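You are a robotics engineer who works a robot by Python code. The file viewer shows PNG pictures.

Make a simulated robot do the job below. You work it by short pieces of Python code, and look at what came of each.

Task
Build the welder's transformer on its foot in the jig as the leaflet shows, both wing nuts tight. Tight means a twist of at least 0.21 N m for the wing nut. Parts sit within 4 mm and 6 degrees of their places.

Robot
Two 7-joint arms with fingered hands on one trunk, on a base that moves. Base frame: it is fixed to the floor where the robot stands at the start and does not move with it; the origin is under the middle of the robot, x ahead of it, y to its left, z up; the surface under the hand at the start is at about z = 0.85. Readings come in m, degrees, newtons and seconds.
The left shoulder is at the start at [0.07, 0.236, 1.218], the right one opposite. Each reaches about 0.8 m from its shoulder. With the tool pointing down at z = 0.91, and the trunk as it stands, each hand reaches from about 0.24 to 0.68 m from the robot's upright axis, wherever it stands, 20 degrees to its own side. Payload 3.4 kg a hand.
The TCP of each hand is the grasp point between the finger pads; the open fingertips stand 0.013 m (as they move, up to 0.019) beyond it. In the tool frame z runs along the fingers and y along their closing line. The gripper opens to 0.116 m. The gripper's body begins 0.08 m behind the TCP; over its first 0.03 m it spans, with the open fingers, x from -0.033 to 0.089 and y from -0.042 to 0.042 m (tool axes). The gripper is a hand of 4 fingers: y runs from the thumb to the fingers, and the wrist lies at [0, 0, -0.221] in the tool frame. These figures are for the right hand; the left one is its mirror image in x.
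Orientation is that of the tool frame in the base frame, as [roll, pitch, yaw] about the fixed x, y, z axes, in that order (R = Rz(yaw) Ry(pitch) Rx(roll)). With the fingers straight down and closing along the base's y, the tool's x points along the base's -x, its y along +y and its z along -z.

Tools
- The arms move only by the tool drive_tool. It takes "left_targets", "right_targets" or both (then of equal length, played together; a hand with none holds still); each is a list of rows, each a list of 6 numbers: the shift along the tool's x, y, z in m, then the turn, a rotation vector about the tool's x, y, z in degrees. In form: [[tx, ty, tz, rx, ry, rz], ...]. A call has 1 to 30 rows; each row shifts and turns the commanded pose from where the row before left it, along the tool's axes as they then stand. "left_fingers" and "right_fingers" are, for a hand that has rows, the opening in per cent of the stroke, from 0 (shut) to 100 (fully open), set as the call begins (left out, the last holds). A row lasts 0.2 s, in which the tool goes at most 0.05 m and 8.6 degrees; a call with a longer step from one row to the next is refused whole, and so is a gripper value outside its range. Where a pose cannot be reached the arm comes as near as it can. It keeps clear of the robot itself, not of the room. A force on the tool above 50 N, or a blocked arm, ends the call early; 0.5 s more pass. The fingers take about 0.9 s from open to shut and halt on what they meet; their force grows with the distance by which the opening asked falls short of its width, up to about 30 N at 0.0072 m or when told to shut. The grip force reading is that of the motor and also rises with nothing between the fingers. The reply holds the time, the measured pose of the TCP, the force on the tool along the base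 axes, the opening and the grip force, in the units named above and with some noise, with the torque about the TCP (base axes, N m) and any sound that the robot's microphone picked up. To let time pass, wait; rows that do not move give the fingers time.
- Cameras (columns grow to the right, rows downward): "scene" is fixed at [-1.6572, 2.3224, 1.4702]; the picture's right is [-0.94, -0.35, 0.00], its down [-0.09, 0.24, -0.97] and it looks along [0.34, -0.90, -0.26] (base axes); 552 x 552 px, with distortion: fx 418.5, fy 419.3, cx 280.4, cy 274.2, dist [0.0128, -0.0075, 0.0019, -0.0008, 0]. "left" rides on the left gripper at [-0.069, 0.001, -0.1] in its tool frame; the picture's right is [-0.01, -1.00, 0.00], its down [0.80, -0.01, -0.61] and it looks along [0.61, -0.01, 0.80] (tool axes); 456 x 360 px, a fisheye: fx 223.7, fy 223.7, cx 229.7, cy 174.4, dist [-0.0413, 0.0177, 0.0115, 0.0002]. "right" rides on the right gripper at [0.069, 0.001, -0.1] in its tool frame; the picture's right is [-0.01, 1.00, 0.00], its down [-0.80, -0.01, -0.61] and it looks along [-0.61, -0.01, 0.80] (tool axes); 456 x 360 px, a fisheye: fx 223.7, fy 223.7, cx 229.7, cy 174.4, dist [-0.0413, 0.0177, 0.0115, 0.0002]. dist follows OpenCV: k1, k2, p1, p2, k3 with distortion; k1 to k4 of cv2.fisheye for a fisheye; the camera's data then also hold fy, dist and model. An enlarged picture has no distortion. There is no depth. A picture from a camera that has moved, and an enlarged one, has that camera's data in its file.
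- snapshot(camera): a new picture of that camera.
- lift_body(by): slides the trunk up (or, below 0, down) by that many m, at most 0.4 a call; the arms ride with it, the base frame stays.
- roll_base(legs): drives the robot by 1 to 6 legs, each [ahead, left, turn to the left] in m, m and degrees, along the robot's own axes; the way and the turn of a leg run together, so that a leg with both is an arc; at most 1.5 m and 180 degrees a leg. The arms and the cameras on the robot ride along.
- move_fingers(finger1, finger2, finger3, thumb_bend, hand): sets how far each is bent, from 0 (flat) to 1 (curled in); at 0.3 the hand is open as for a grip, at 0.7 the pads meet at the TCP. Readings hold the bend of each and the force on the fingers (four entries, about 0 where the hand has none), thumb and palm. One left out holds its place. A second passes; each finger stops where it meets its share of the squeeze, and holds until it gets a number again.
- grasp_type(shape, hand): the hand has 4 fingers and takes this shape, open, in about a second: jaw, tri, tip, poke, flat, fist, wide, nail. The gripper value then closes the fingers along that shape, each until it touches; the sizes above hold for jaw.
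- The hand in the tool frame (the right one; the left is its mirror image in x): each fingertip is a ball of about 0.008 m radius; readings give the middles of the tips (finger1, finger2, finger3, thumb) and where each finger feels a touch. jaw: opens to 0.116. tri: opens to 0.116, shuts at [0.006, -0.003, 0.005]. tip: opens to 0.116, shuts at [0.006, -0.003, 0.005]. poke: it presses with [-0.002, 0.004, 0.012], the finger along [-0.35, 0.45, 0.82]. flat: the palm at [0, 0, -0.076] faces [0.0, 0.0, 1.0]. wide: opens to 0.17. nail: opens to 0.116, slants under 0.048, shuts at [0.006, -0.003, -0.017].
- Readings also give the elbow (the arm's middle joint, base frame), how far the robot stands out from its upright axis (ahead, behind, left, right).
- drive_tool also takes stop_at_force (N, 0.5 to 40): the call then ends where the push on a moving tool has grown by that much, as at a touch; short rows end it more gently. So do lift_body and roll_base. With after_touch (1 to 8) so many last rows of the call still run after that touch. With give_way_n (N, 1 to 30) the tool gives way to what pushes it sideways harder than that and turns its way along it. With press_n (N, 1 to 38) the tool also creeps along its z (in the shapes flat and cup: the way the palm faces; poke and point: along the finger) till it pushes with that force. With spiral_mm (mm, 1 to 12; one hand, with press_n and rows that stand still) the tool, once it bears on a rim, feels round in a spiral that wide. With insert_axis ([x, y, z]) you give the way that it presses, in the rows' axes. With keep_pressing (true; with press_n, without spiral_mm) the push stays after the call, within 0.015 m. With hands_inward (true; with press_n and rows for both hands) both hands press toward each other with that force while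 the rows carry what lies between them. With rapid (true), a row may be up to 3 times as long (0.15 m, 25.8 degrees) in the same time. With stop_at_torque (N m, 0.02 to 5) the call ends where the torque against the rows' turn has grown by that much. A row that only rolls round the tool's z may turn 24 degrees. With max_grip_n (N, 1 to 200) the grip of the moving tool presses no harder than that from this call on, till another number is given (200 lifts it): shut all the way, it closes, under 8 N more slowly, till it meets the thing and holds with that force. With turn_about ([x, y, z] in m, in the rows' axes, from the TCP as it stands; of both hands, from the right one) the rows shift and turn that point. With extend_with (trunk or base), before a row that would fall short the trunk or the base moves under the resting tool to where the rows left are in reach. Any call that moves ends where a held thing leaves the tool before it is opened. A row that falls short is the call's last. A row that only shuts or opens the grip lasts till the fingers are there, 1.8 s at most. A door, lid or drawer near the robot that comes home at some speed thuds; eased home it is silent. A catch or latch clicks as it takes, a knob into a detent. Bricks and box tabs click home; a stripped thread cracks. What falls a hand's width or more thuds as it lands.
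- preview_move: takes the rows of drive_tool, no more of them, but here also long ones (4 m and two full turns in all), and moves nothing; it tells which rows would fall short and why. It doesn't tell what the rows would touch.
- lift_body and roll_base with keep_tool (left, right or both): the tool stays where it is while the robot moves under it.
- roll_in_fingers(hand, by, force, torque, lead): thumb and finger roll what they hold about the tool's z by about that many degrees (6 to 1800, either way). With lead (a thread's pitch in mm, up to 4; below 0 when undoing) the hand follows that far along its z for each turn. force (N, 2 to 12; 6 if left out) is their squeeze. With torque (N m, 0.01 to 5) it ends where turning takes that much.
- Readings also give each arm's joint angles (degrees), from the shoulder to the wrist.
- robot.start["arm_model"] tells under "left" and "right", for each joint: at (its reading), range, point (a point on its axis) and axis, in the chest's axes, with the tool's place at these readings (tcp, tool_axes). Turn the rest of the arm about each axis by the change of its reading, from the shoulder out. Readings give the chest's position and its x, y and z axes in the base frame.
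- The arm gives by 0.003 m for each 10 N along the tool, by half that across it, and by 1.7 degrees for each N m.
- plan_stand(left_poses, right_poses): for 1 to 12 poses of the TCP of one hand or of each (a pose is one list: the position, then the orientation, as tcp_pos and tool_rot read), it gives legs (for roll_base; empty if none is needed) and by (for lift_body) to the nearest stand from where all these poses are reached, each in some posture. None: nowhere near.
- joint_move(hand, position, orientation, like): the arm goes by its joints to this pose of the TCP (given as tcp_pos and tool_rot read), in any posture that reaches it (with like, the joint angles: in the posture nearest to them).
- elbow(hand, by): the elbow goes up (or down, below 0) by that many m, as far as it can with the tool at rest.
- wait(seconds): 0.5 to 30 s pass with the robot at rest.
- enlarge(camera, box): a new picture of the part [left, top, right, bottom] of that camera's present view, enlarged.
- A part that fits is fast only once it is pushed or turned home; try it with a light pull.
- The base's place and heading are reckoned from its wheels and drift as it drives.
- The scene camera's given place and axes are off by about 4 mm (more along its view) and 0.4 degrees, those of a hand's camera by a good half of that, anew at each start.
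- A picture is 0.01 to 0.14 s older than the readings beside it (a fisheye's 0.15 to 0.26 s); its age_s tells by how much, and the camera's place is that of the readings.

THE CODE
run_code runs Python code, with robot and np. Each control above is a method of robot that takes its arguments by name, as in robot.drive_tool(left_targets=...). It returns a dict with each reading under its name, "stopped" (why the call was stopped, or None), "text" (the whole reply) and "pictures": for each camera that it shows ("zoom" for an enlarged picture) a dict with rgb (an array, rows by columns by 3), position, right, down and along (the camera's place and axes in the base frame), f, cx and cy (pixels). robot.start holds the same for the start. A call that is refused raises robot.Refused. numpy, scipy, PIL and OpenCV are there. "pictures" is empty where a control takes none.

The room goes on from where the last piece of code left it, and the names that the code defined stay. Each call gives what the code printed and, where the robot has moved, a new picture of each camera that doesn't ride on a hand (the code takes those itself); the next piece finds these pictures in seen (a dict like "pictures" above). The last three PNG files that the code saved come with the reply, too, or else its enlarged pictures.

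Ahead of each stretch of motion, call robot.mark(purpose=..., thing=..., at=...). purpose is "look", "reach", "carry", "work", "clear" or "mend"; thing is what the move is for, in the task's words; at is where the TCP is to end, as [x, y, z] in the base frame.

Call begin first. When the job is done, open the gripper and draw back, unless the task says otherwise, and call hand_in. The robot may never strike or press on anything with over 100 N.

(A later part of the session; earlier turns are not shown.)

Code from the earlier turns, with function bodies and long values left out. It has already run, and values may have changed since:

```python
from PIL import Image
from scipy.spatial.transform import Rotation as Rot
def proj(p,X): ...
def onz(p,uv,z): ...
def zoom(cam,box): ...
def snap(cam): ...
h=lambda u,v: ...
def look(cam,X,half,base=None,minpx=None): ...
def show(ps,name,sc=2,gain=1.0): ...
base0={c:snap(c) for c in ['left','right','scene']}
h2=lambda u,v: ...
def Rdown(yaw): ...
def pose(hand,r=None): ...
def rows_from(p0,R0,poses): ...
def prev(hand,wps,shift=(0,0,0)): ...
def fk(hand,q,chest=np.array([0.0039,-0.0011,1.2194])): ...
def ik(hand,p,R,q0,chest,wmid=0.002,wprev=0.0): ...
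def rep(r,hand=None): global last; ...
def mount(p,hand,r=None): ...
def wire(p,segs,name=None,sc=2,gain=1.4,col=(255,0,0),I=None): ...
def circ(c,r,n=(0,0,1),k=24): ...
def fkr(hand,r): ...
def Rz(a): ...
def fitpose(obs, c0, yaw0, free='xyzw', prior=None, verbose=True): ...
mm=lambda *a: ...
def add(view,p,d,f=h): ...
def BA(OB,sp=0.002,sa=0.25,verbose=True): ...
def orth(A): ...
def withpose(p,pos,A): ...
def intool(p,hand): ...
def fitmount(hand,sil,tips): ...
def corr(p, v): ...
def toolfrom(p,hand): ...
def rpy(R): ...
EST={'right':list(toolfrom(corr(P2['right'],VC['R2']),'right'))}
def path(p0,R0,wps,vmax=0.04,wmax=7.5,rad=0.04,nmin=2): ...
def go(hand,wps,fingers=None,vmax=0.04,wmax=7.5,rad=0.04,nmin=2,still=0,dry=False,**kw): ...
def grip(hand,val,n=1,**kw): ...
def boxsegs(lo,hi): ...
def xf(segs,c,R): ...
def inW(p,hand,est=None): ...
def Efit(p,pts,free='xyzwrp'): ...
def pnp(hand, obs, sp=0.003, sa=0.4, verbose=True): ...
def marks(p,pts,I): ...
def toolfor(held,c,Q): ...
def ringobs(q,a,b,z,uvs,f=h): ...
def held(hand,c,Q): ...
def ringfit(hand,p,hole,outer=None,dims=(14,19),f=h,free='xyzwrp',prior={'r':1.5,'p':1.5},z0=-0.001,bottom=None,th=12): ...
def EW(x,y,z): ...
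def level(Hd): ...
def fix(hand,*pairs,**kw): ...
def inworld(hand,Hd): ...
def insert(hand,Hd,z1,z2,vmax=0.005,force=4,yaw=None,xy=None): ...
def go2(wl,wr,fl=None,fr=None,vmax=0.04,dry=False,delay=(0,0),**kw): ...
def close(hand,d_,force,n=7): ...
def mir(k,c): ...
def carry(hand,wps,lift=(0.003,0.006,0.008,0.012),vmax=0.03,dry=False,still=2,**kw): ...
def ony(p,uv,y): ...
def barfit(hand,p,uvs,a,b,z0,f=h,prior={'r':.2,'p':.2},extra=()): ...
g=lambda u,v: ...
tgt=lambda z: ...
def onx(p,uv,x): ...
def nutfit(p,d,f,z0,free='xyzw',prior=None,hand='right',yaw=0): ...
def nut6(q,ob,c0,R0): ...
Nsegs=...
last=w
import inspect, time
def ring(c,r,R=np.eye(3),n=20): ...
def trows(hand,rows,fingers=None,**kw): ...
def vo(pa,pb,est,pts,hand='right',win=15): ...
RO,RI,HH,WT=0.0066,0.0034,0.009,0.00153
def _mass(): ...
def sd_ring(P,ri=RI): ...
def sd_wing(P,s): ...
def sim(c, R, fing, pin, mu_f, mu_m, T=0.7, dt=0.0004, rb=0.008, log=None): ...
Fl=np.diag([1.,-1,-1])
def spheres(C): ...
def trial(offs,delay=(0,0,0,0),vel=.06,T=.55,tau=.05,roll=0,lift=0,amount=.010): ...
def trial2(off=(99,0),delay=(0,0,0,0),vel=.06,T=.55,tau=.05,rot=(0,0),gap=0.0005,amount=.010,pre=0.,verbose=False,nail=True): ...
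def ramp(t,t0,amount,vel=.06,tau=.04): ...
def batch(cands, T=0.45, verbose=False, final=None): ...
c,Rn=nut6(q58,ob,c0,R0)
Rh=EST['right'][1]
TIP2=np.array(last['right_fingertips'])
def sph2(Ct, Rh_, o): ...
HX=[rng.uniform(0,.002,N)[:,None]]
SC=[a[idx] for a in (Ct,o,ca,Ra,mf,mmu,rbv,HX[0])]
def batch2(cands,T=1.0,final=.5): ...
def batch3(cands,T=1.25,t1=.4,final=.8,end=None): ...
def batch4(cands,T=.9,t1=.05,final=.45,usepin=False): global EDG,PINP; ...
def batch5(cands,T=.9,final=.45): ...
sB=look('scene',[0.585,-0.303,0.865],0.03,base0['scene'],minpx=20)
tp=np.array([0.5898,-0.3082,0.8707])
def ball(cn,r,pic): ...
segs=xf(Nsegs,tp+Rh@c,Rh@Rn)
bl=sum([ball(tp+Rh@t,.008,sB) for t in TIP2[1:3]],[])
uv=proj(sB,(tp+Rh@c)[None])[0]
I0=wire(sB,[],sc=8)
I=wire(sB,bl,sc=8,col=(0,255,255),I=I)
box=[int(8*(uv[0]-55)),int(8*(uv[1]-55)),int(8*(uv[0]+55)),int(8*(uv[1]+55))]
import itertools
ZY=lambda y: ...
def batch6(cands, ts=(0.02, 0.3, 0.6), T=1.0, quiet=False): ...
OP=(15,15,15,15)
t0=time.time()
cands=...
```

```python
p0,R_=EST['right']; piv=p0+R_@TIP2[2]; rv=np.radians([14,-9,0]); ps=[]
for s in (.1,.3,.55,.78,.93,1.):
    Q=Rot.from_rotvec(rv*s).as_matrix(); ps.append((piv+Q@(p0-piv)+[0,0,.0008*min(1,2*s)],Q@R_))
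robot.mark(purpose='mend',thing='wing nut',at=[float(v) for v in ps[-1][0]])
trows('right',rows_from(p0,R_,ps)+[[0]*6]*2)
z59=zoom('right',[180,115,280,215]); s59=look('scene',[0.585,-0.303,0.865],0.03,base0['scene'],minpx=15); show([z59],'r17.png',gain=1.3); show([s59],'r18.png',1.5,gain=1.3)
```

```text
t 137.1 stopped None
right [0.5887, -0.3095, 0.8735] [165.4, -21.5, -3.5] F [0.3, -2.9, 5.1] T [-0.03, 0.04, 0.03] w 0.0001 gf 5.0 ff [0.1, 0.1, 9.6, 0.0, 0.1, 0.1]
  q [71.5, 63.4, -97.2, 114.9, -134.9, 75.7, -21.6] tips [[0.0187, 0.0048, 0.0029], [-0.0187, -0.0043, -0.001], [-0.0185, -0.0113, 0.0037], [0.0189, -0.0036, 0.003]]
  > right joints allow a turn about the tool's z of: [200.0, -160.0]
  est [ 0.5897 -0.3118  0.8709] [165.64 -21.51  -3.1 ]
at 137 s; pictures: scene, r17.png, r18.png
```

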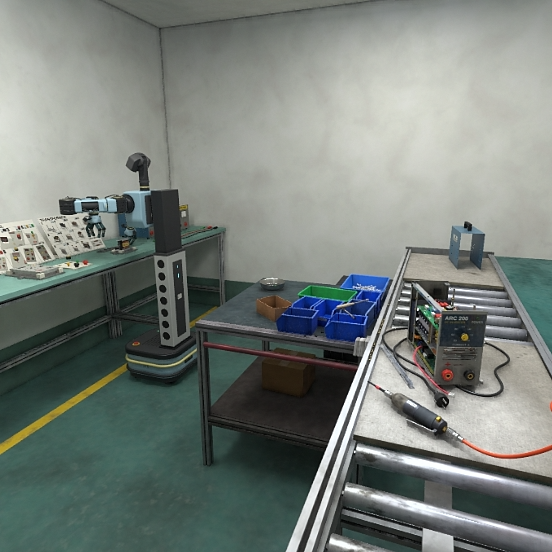

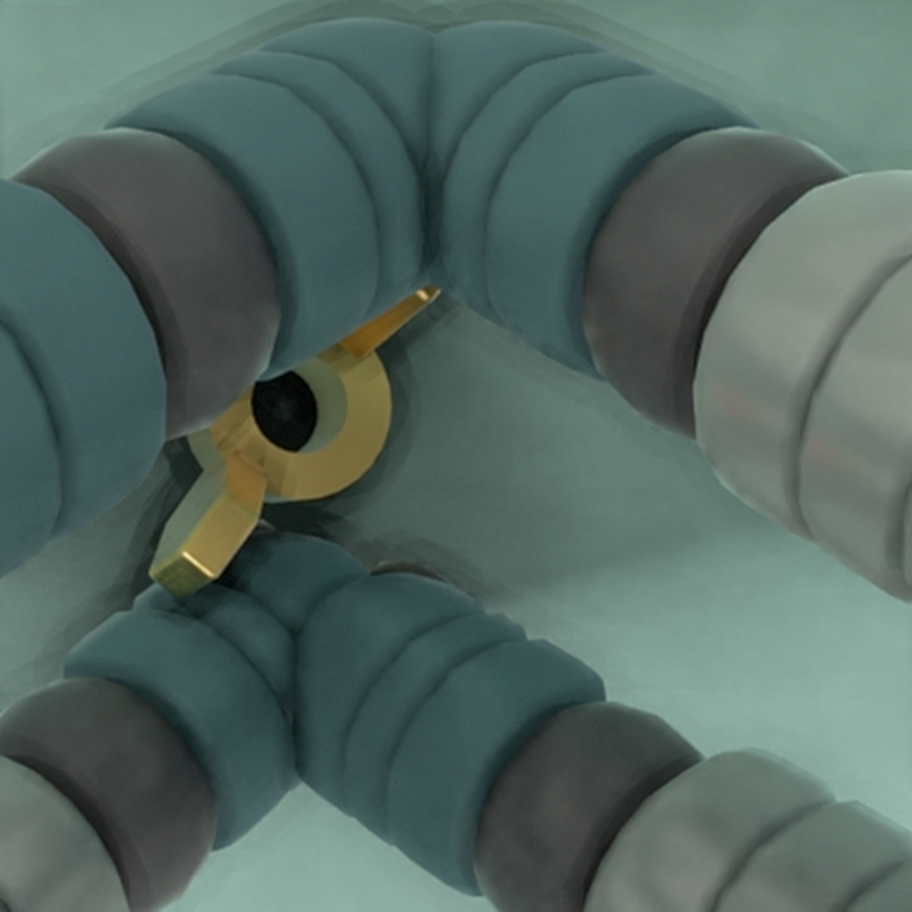

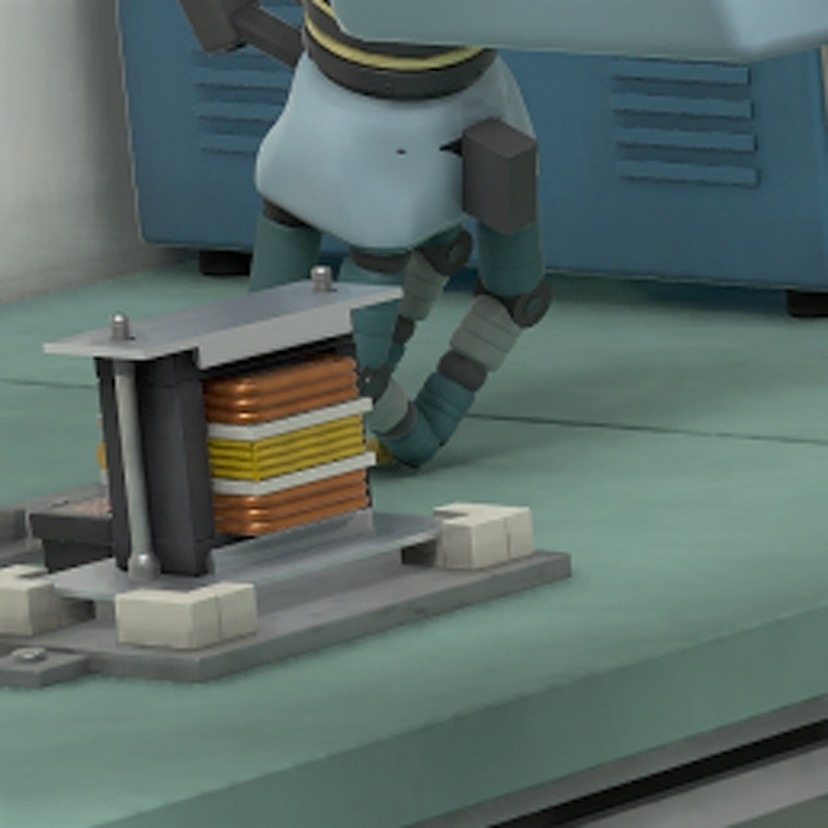

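```python
p59=snap('right'); q59=intool(z59,'right')
ob=[((0,0,0),h(299,402)),((-13.8,0,9.0),h(200,566)),((-9,0,8.2),h(244,505)),((-5.3,0,0),h(248,462)),((-15.8,0,4.4),h(166,585)),((5.3,0,0),h(350,350)),((9,0,8.2),h(430,294))]
Rh=EST['right'][1]; Rg=Rh.T@Rz(-45) if Rz(-45).shape==(3,3) else None
c,Rn=nut6(q59,ob,np.array([0,-.008,.012]),Rg); print(c*1000,'axis',Rh@Rn[:,2],'wing',Rh@Rn[:,0],'rel',Rh@c*1000)
I=wire(q59,xf(Nsegs,c,Rn)); show([np.array(I),np.array(Image.fromarray(p59['rgb']).resize((912,720),Image.LANCZOS))],'r19.png',1)
```

```text
res [0.14 0.11 0.22 0.09 0.3  0.27 0.14]
[-3.8342 -9.614  12.295 ] axis [ 0.1912 -0.1895  0.9631] wing [ 0.5509 -0.7914 -0.2651] rel [  2.0104   6.1642 -14.7057]
at 137 s; pictures: r19.png
```

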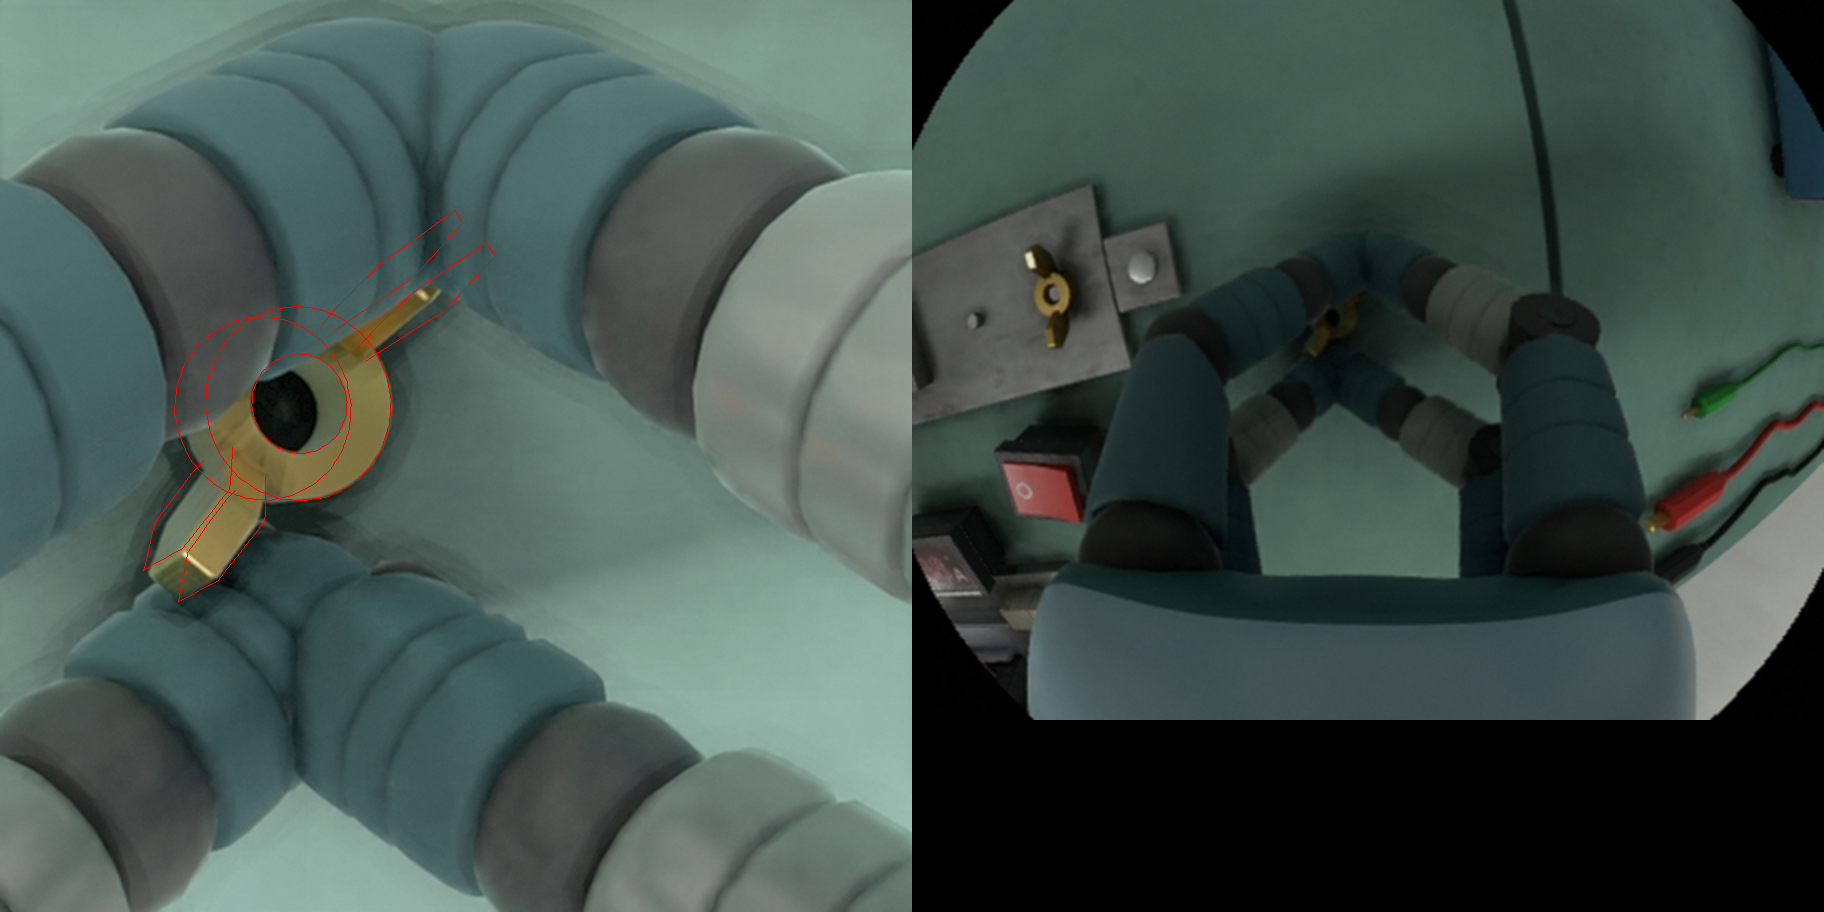

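```python
fix('right',(p59,{'rk+-':(1092,185),'rk--':(1131,366),'nut1':(1053,293),'pin':(973,321)},h2),sa=0.2)
p0,R_=EST['right']; NW=p0+R_@c; print('nut',NW)
ps=[(p0+np.array(d),R_) for d in [(-.0015,0,.001),(-.004,-.001,.002),(-.0065,-.003,.005),(-.008,-.005,.012)]]
ps+=path(ps[-1][0],R_,[((0.588,-0.312,0.908),380)],vmax=.012,wmax=7.5)
rows=rows_from(p0,R_,ps); print(len(rows),robot.preview_move(right_targets=rows)['text'].split('\n')[0])
robot.mark(purpose='clear',thing='wing nut',at=[0.588,-0.312,0.908])
trows('right',rows)
robot.mark(purpose='reach',thing='wing nut',at=[0.592,-0.305,0.85])
rep(robot.grasp_type(shape='nail',hand='right'),'right'); print(last['right_bend'])
p60=snap('right'); z60=look('right',NW,0.025,p60); show([z60,p60],'r20.png',gain=1.3)
```

```text
pnp corr [-1.64 -0.72  3.13  0.   -0.04  0.05] res [0.27 0.24 0.92 0.06]
 tool [ 0.5881 -0.3125  0.8741] [165.64 -21.55  -3.06]
nut [ 0.5901 -0.3063  0.8594]
11 every row is in reach
t 139.8 stopped None
right [0.589, -0.3091, 0.9066] [179.9, -0.3, 19.5] F [-0.5, 0.3, 0.1] T [-0.03, -0.01, 0.0] w 0.0001 gf 0.1 ff [0.0, 0.0, 0.1, 0.0, 0.0, 0.0]
  q [77.4, 62.7, -91.0, 99.1, -98.0, 78.7, -72.2] tips [[0.0187, 0.0048, 0.0029], [-0.0181, -0.007, -0.0024], [-0.0186, -0.0147, 0.0049], [0.0189, -0.0036, 0.003]]
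  > right joints allow a turn about the tool's z of: [240.0, -100.0]
  est [ 0.588 -0.312  0.908] [180.   0.  20.]
t 140.7 stopped None
right [0.5891, -0.3092, 0.9066] [179.9, -0.3, 19.5] F [-0.4, -0.7, -0.7] T [-0.02, -0.02, 0.01] w 0.1153 gf 0.0 ff [0.0, 0.0, 0.1, 0.0, 0.1, 0.0]
  q [77.4, 62.7, -91.0, 99.2, -98.0, 78.7, -72.2] tips [[0.0194, 0.0574, 0.0083], [-0.0186, 0.0606, 0.0066], [-0.0189, -0.0632, 0.0058], [0.0197, -0.0622, 0.0067]]
[0.36, 0.34, 0.32, 0.3]
at 141 s; pictures: scene, r20.png
```

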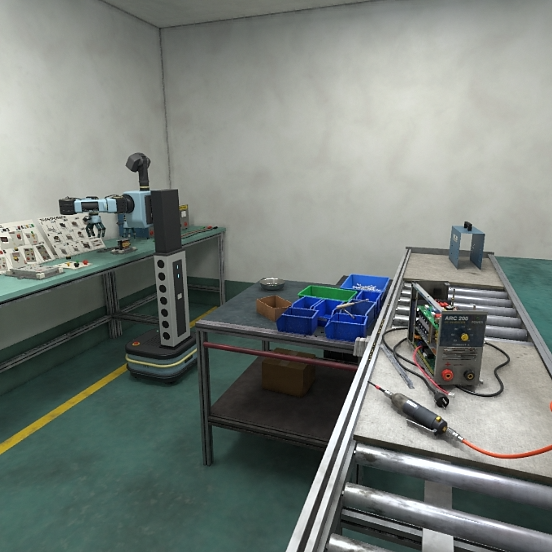

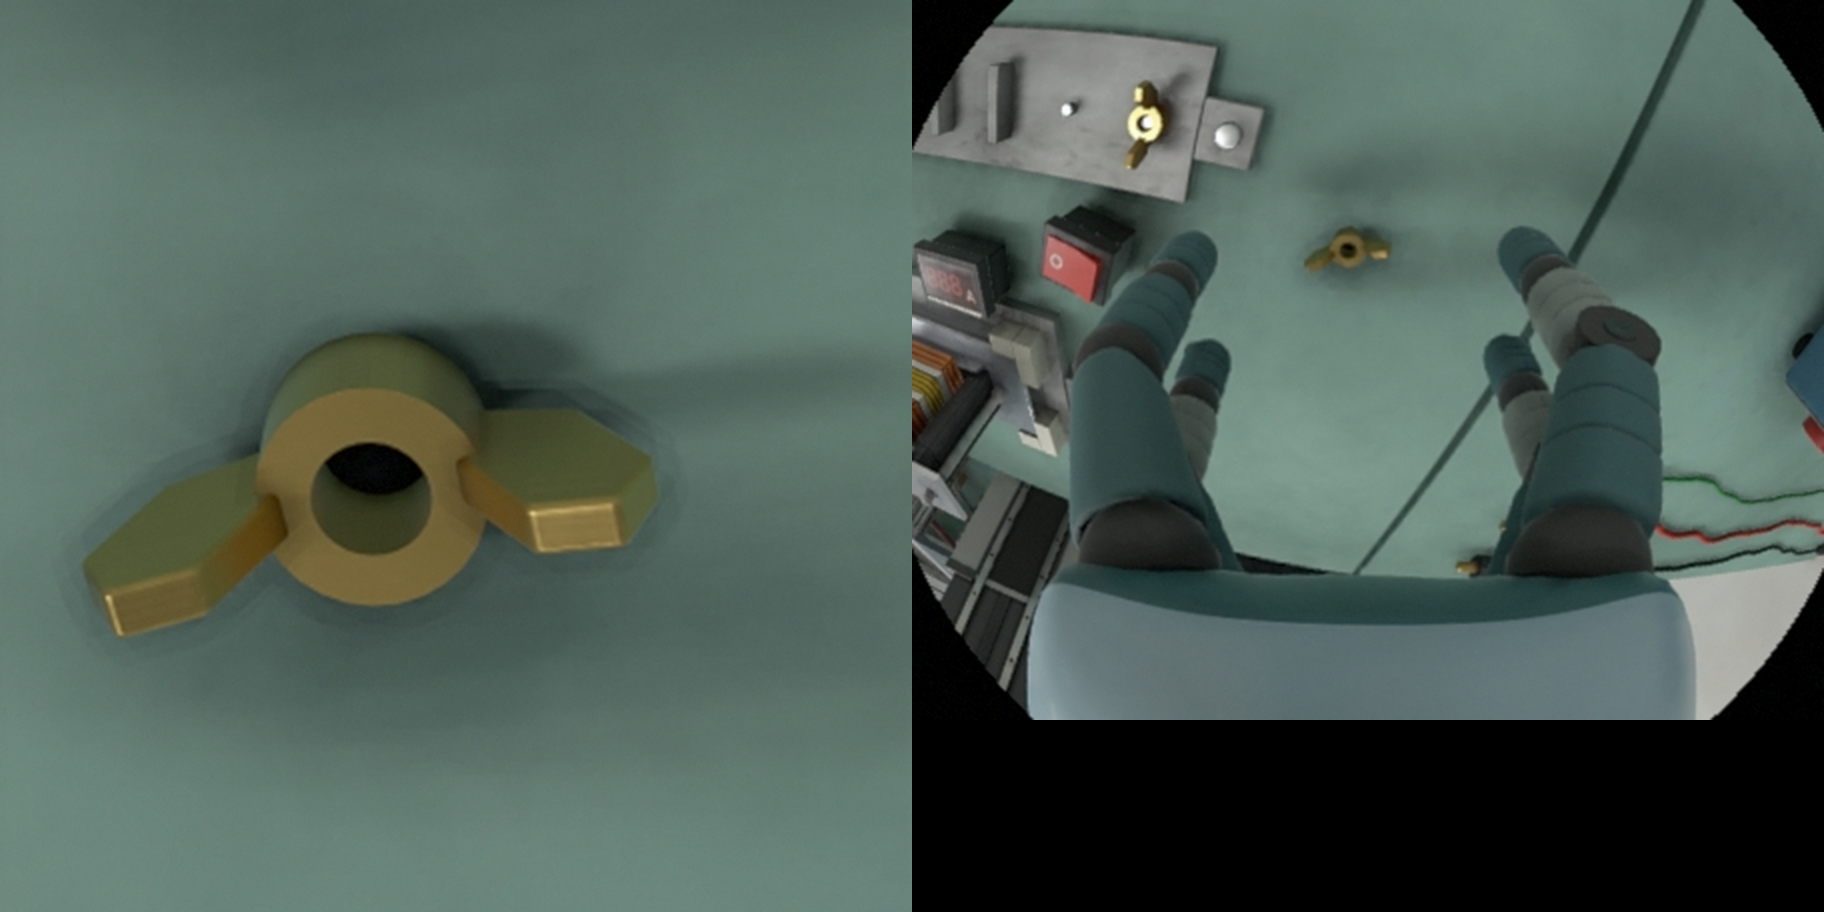

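```python
fix('right',(p60,{'rk+-':(1217,46),'rk--':(1185,201),'nut1':(1145,123),'pin':(1068,109)},h2),sa=0.2)
q=inW(z60,'right')
ob=[((0,0,0),h(371,497)),((13.8,0,9.0),h(620,524)),((9,0,8.2),h(535,531)),((-13.8,0,9.0),h(114,615)),((-9,0,8.2),h(203,591)),((5.3,0,0),h(463,479)),((-5.3,0,0),h(281,516)),((15.8,1.5,4.4),h(651,459)),((-15.8,1.5,4.4),h(85,567))]
cN,RN=nut6(q,ob,np.array([.59,-.306,.858]),Rz(-60)); print(cN,RN, np.degrees(np.arctan2(RN[1,0],RN[0,0])))
print(onz(q,h(371,497),0.8575))
wire(q,xf(Nsegs,cN,RN),'r21.png')
ps=go('right',[((0.590,-0.306,0.893),472)],dry=True)
```

```text
pnp corr [ 1.99  0.84 -0.77  0.1   0.01 -0.24] res [0.9  0.28 0.14 0.22]
 tool [ 0.59   -0.3112  0.9072] [-179.91   -0.02   19.76]
res [0.1  0.08 0.21 0.15 0.15 0.17 0.07 0.25 0.4 ]
[ 0.5867 -0.3042  0.8552] [[ 0.5066  0.8621  0.0084]
 [-0.8621  0.5067 -0.0068]
 [-0.0101 -0.0038  0.9999]] -59.56077727407872
[ 0.5879 -0.3039  0.8575]
14 every row is in reach
at 141 s; pictures: scene, r21.png
```

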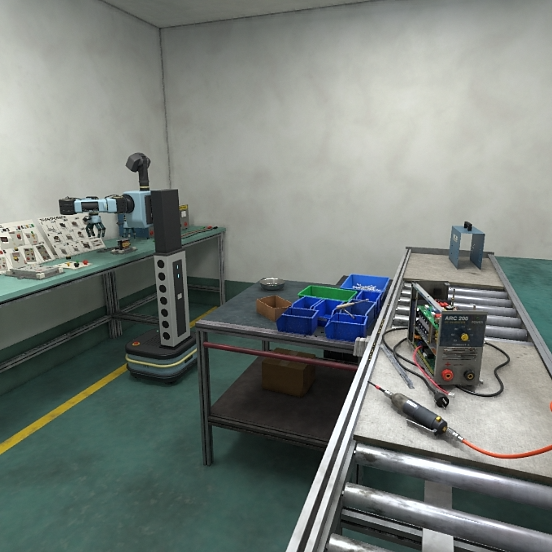

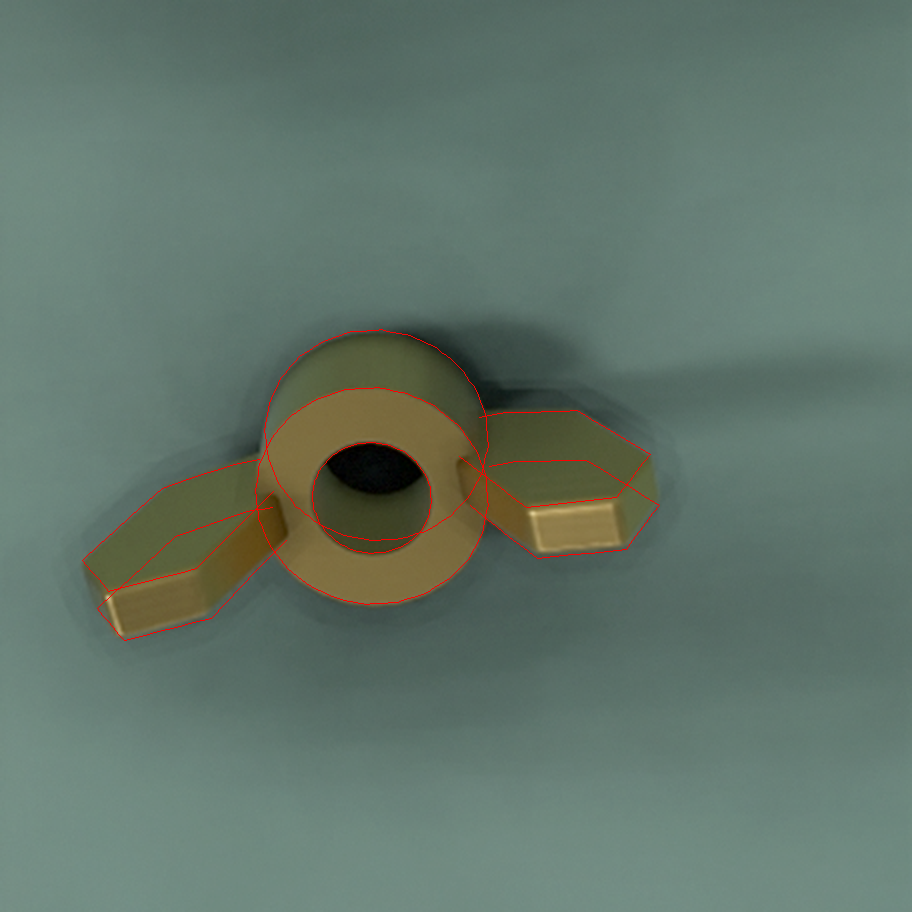

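```python
N2=np.array([0.5875,-0.304,0.8565])
tgt=N2-Rdown(472)@np.array([.015,0,0]); tgt[2]=0.888
go('right',[(tgt,472)],fingers=20,still=1); print(last['right_bend'])
p61=snap('right'); z61=look('right',N2+[0,0,.008],0.035,p61); show([z61,p61],'r22.png',gain=1.3)
s61=look('scene',[0.585,-0.303,0.885],0.03,base0['scene'],minpx=15); show([s61],'r23.png',1.5,gain=1.3)
```

```text
t 144.0 stopped None
right [0.5906, -0.3154, 0.8861] [-179.9, 0.0, 111.8] F [0.1, -0.2, 0.0] T [0.01, -0.02, 0.01] w 0.0236 gf 0.0 ff [0.0, 0.0, 0.2, 0.0, 0.1, 0.0]
  q [77.4, 61.8, -94.2, 96.5, -97.9, 75.6, -165.9] tips [[0.0187, 0.0198, -0.0175], [-0.0187, 0.0193, -0.0177], [-0.0193, -0.0204, -0.0176], [0.0184, -0.0198, -0.0181]]
  > right joints allow a turn about the tool's z of: [340.0, 0.0]
  est [ 0.5931 -0.3179  0.888 ] [180.   0. 112.]
[0.67, 0.67, 0.67, 0.48]
at 144 s; pictures: scene, r22.png, r23.png
```

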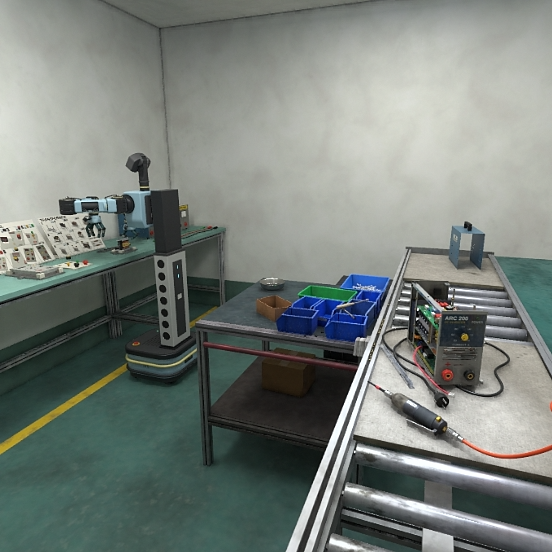

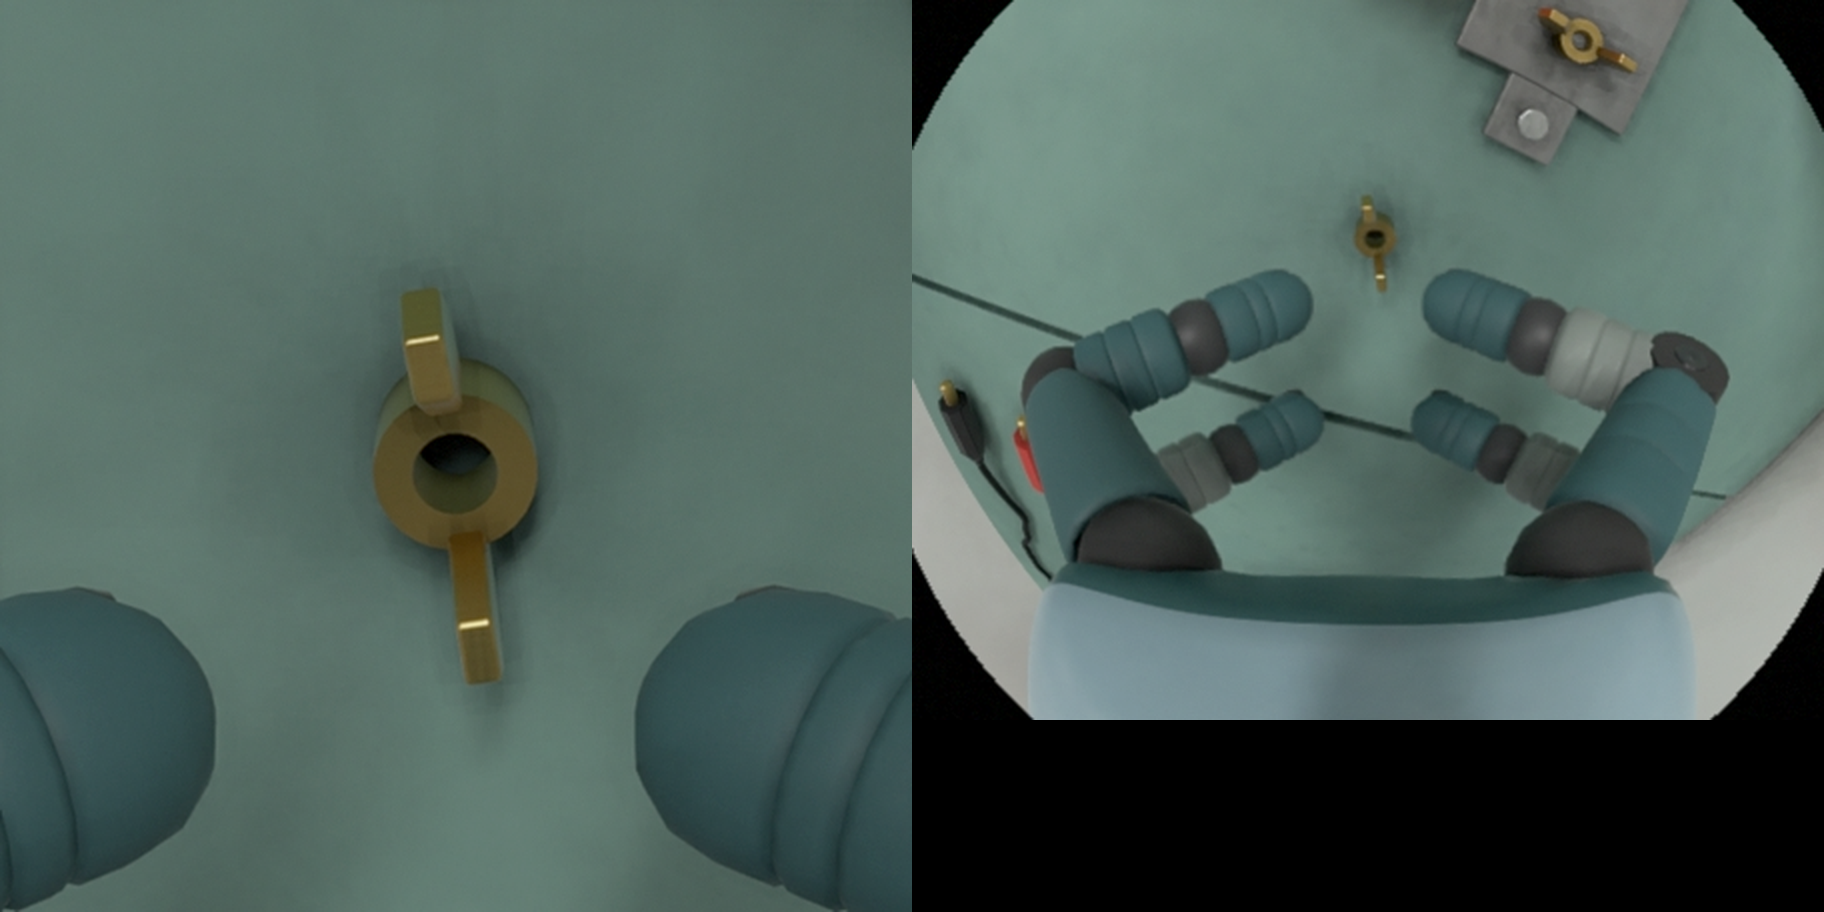

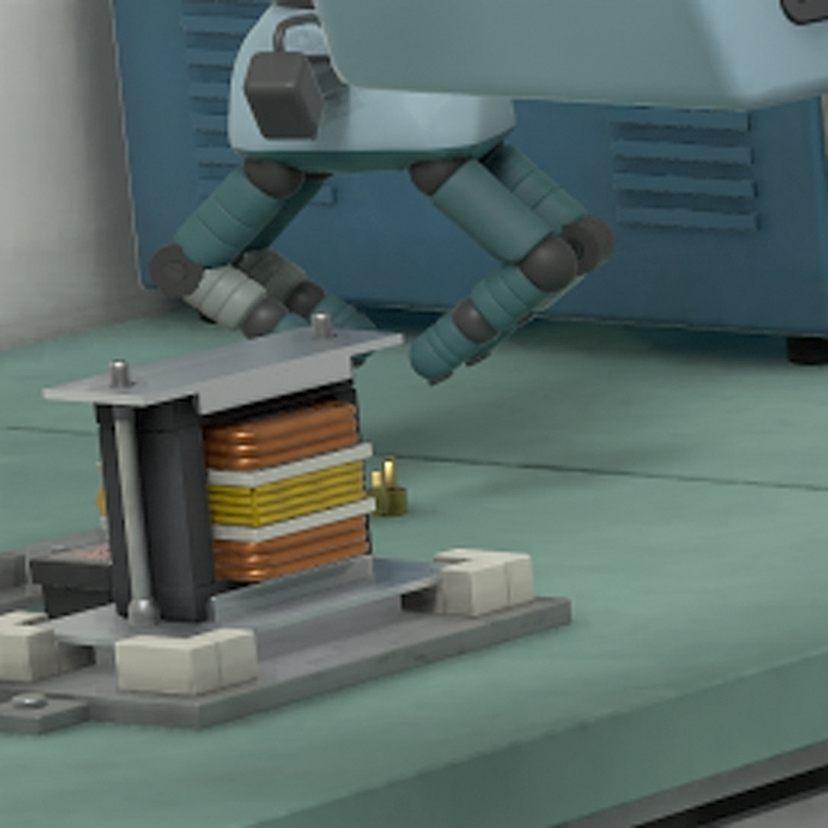

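```python
qt=intool(z61,'right')
for uv,yy in (((75,735),-.0198),((778,735),.0198)): print('ball',ony(qt,h(*uv),yy)*1000,onz(qt,h(*uv),-.0178)*1000)
ob=[((0,0,0),h(455,473)),((13.8,0,9.0),h(422,341)),((9,0,8.2),h(431,402)),((-13.8,0,9.0),h(481,680)),((-9,0,8.2),h(474,625)),((-5.3,0,0),h(467,534)),((15.8,0,4.4),h(421,291)),((0,6.5,0),h(374,478)),((0,-6.5,0),h(537,467))]
cT,RT=nut6(qt,ob,np.array([.015,0,.031]),Fl@Rz(8)); print(cT*1000,RT)
print('at z=31',onz(qt,h(455,473),.031)*1000)
fix('right',(p61,{'rk+-':(1620,135),'rk--':(1457,44),'nut1':(1581,41)},h2),sa=0.1)
print('hub top',onz(inW(z61,'right'),h(455,473),0.8565), onz(qt,h(455,473),EST['right'][0][2]-0.8565)*1000)
```

```text
ball [ 17.9859 -19.8    -16.4919] [ 18.7977 -19.4684 -17.8   ]
ball [ 18.7261  19.8    -18.1131] [ 18.5308  19.872  -17.8   ]
res [0.09 0.01 0.19 0.14 0.25 0.06 0.08 0.48 0.47]
[13.192   2.2695 30.7871] [[ 0.9878 -0.1555 -0.0048]
 [-0.1555 -0.9872 -0.0347]
 [ 0.0007  0.035  -0.9994]]
at z=31 [13.0628  2.1863 31.    ]
pnp corr [-1.23  0.74 -2.49 -0.    0.03 -0.1 ] res [0.62 0.23 0.37]
 tool [ 0.5919 -0.3172  0.8855] [-179.97   -0.01  111.9 ]
hub top [ 0.5887 -0.3034  0.8565] [13.9227  2.1706 29.0098]
at 144 s; pictures: none, as the robot has not moved
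```

```python
p0,R_=EST['right']; d1=R_@np.array([-.0052,.0021,0])
go('right',[(p0+d1+[0,0,-.02],R_,.01),(p0+d1+[0,0,-.043],R_)],vmax=.016,still=2)
z62=zoom('right',[180,100,280,200]); show([z62],'r24.png',gain=1.3)
s62=look('scene',[0.585,-0.303,0.86],0.03,base0['scene'],minpx=15); show([s62],'r25.png',1.5,gain=1.3)
```

```text
t 145.6 stopped None
right [0.5948, -0.3215, 0.8445] [-179.9, 0.0, 111.7] F [0.4, 0.1, -0.6] T [0.0, 0.02, -0.07] w 0.0236 gf 0.1 ff [0.0, 0.0, 0.0, 0.1, 0.0, 0.0]
  q [73.1, 58.8, -95.5, 90.9, -99.6, 70.3, -167.6] tips [[0.0187, 0.0198, -0.0175], [-0.0187, 0.0193, -0.0177], [-0.0193, -0.0204, -0.0176], [0.0184, -0.0198, -0.0181]]
  > right joints allow a turn about the tool's z of: [340.0, 0.0]
  est [ 0.5958 -0.3212  0.8425] [-179.97   -0.01  111.9 ]
at 146 s; pictures: scene, r24.png, r25.png
```

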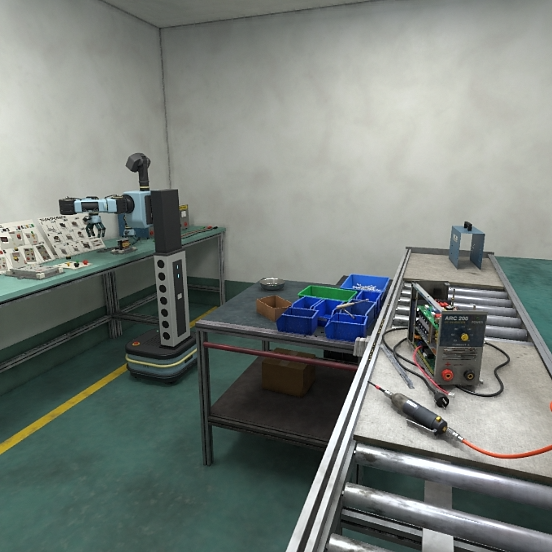

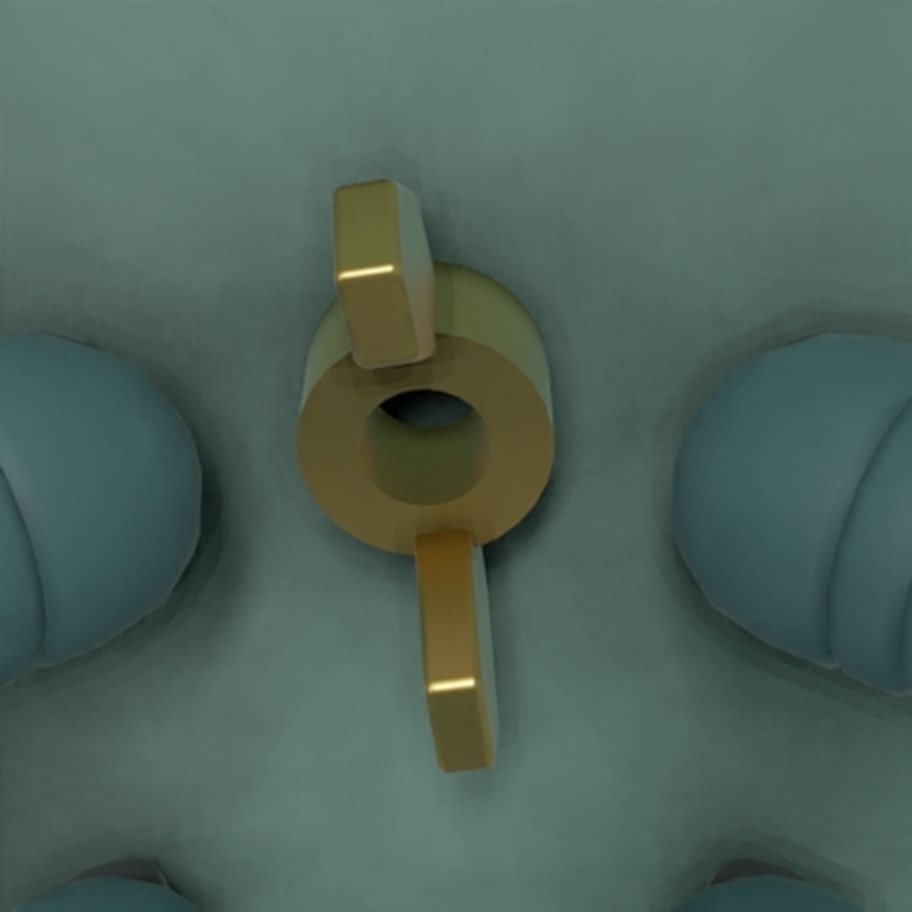

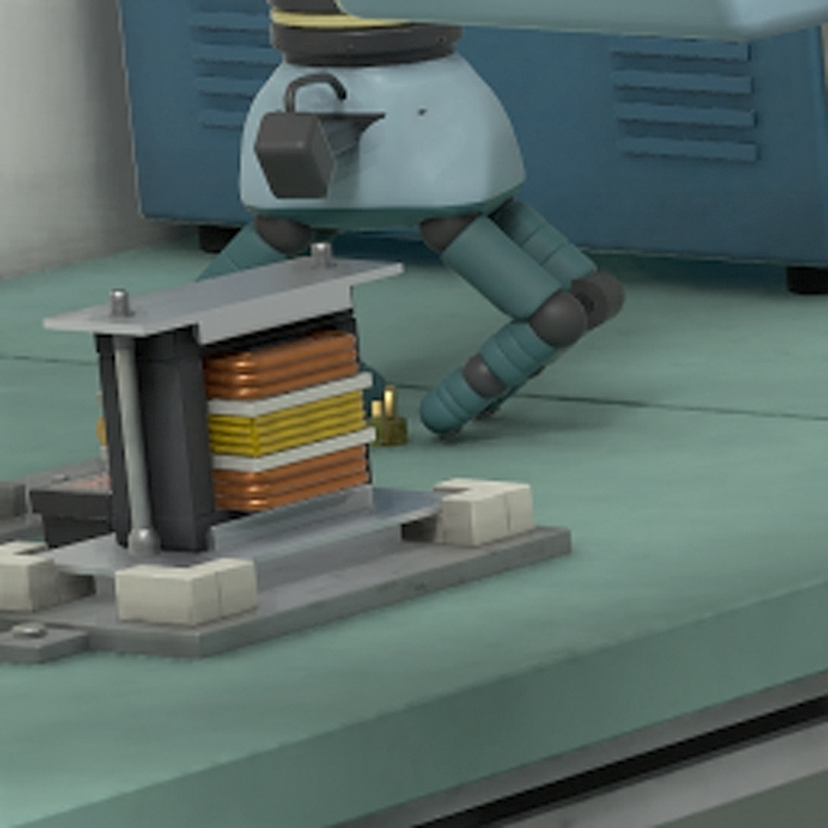

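```python
qt=intool(z62,'right')
ob=[((0,0,0),h(426,446)),((13.8,0,9.0),h(366,272)),((9,0,8.2),h(386,365)),((-13.8,0,9.0),h(464,768)),((-9,0,8.2),h(452,685)),((-5.3,0,0),h(443,534)),((15.8,0,4.4),h(363,184)),((0,6.5,0),h(298,455)),((0,-6.5,0),h(553,437))]
cT,RT=nut6(qt,ob,np.array([.018,0,-.012]),Fl@Rz(8)); print(cT*1000,RT)
wire(qt,xf(Nsegs,cT,RT)+sum([ball(np.array(t),.008,qt) for t in [(.0187,.0198,-.0178),(.0187,-.0198,-.0178)]],[]),'r26.png')
```

```text
res [0.03 0.03 0.04 0.06 0.15 0.04 0.05 0.31 0.36]
[ 19.0422  -0.4335 -13.3577] [[ 0.9892 -0.1468  0.0011]
 [-0.1467 -0.9888 -0.0274]
 [ 0.0051  0.0269 -0.9996]]
at 146 s; pictures: r26.png
```

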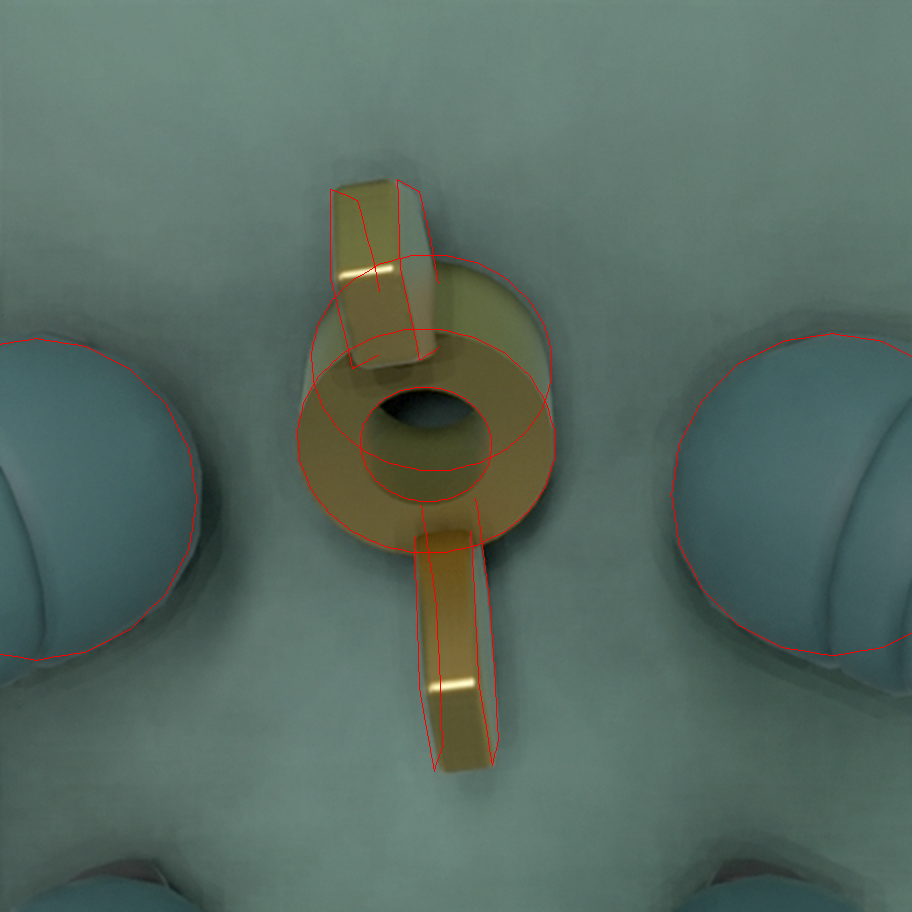

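```python
trows('right',[[.0003,-.0004,.002],[0,0,0],[0,0,0],[0,0,0]],press_n=3)
trows('right',[[0]*6]*6,fingers=0,max_grip_n=6,press_n=3); print(last.get('right_touch'),last['right_bend'])
z63=zoom('right',[180,100,280,200]); s63=look('scene',[0.585,-0.303,0.86],0.03,base0['scene'],minpx=12); show([z63,np.array(Image.fromarray(s63['rgb']).resize((456,456),Image.LANCZOS))],'r27.png',gain=1.3)
```

```text
t 146.9 stopped None
right [0.5943, -0.319, 0.8423] [-180.0, 0.0, 111.7] F [-1.2, 0.4, 4.9] T [0.04, 0.05, -0.01] w 0.0232 gf 0.0 ff [1.1, 0.6, 1.4, 0.1, 2.0, 0.1]
  q [72.8, 58.7, -95.5, 90.6, -99.6, 70.1, -167.7] tips [[0.0191, 0.0203, -0.0177], [-0.0189, 0.0202, -0.0173], [-0.0195, -0.0202, -0.0166], [0.0189, -0.0189, -0.017]]
  > right joints allow a turn about the tool's z of: [340.0, 0.0]
  est [ 0.5953 -0.3187  0.8403] [179.93  -0.01 111.9 ]
t 148.8 stopped None
right [0.5939, -0.3204, 0.8417] [-179.9, 0.0, 111.7] F [-0.7, 0.5, 1.4] T [0.04, 0.02, 0.04] w 0.0056 gf 3.2 ff [3.8, 0.0, 0.0, 0.0, 4.5, 0.0]
  q [72.8, 58.8, -95.5, 90.8, -99.7, 70.1, -167.6] tips [[0.0196, 0.0126, -0.0181], [-0.0189, 0.0067, -0.019], [-0.0191, -0.0059, -0.0178], [0.0187, -0.0113, -0.0181]]
  > right joints allow a turn about the tool's z of: [340.0, 0.0]
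  est [ 0.5949 -0.3201  0.8397] [-179.97   -0.01  111.9 ]
[[0.0196, 0.0072, -0.0167], None, None, [0.0195, -0.006, -0.0166]] [0.72, 0.76, 0.76, 0.48]
at 149 s; pictures: scene, r27.png
```

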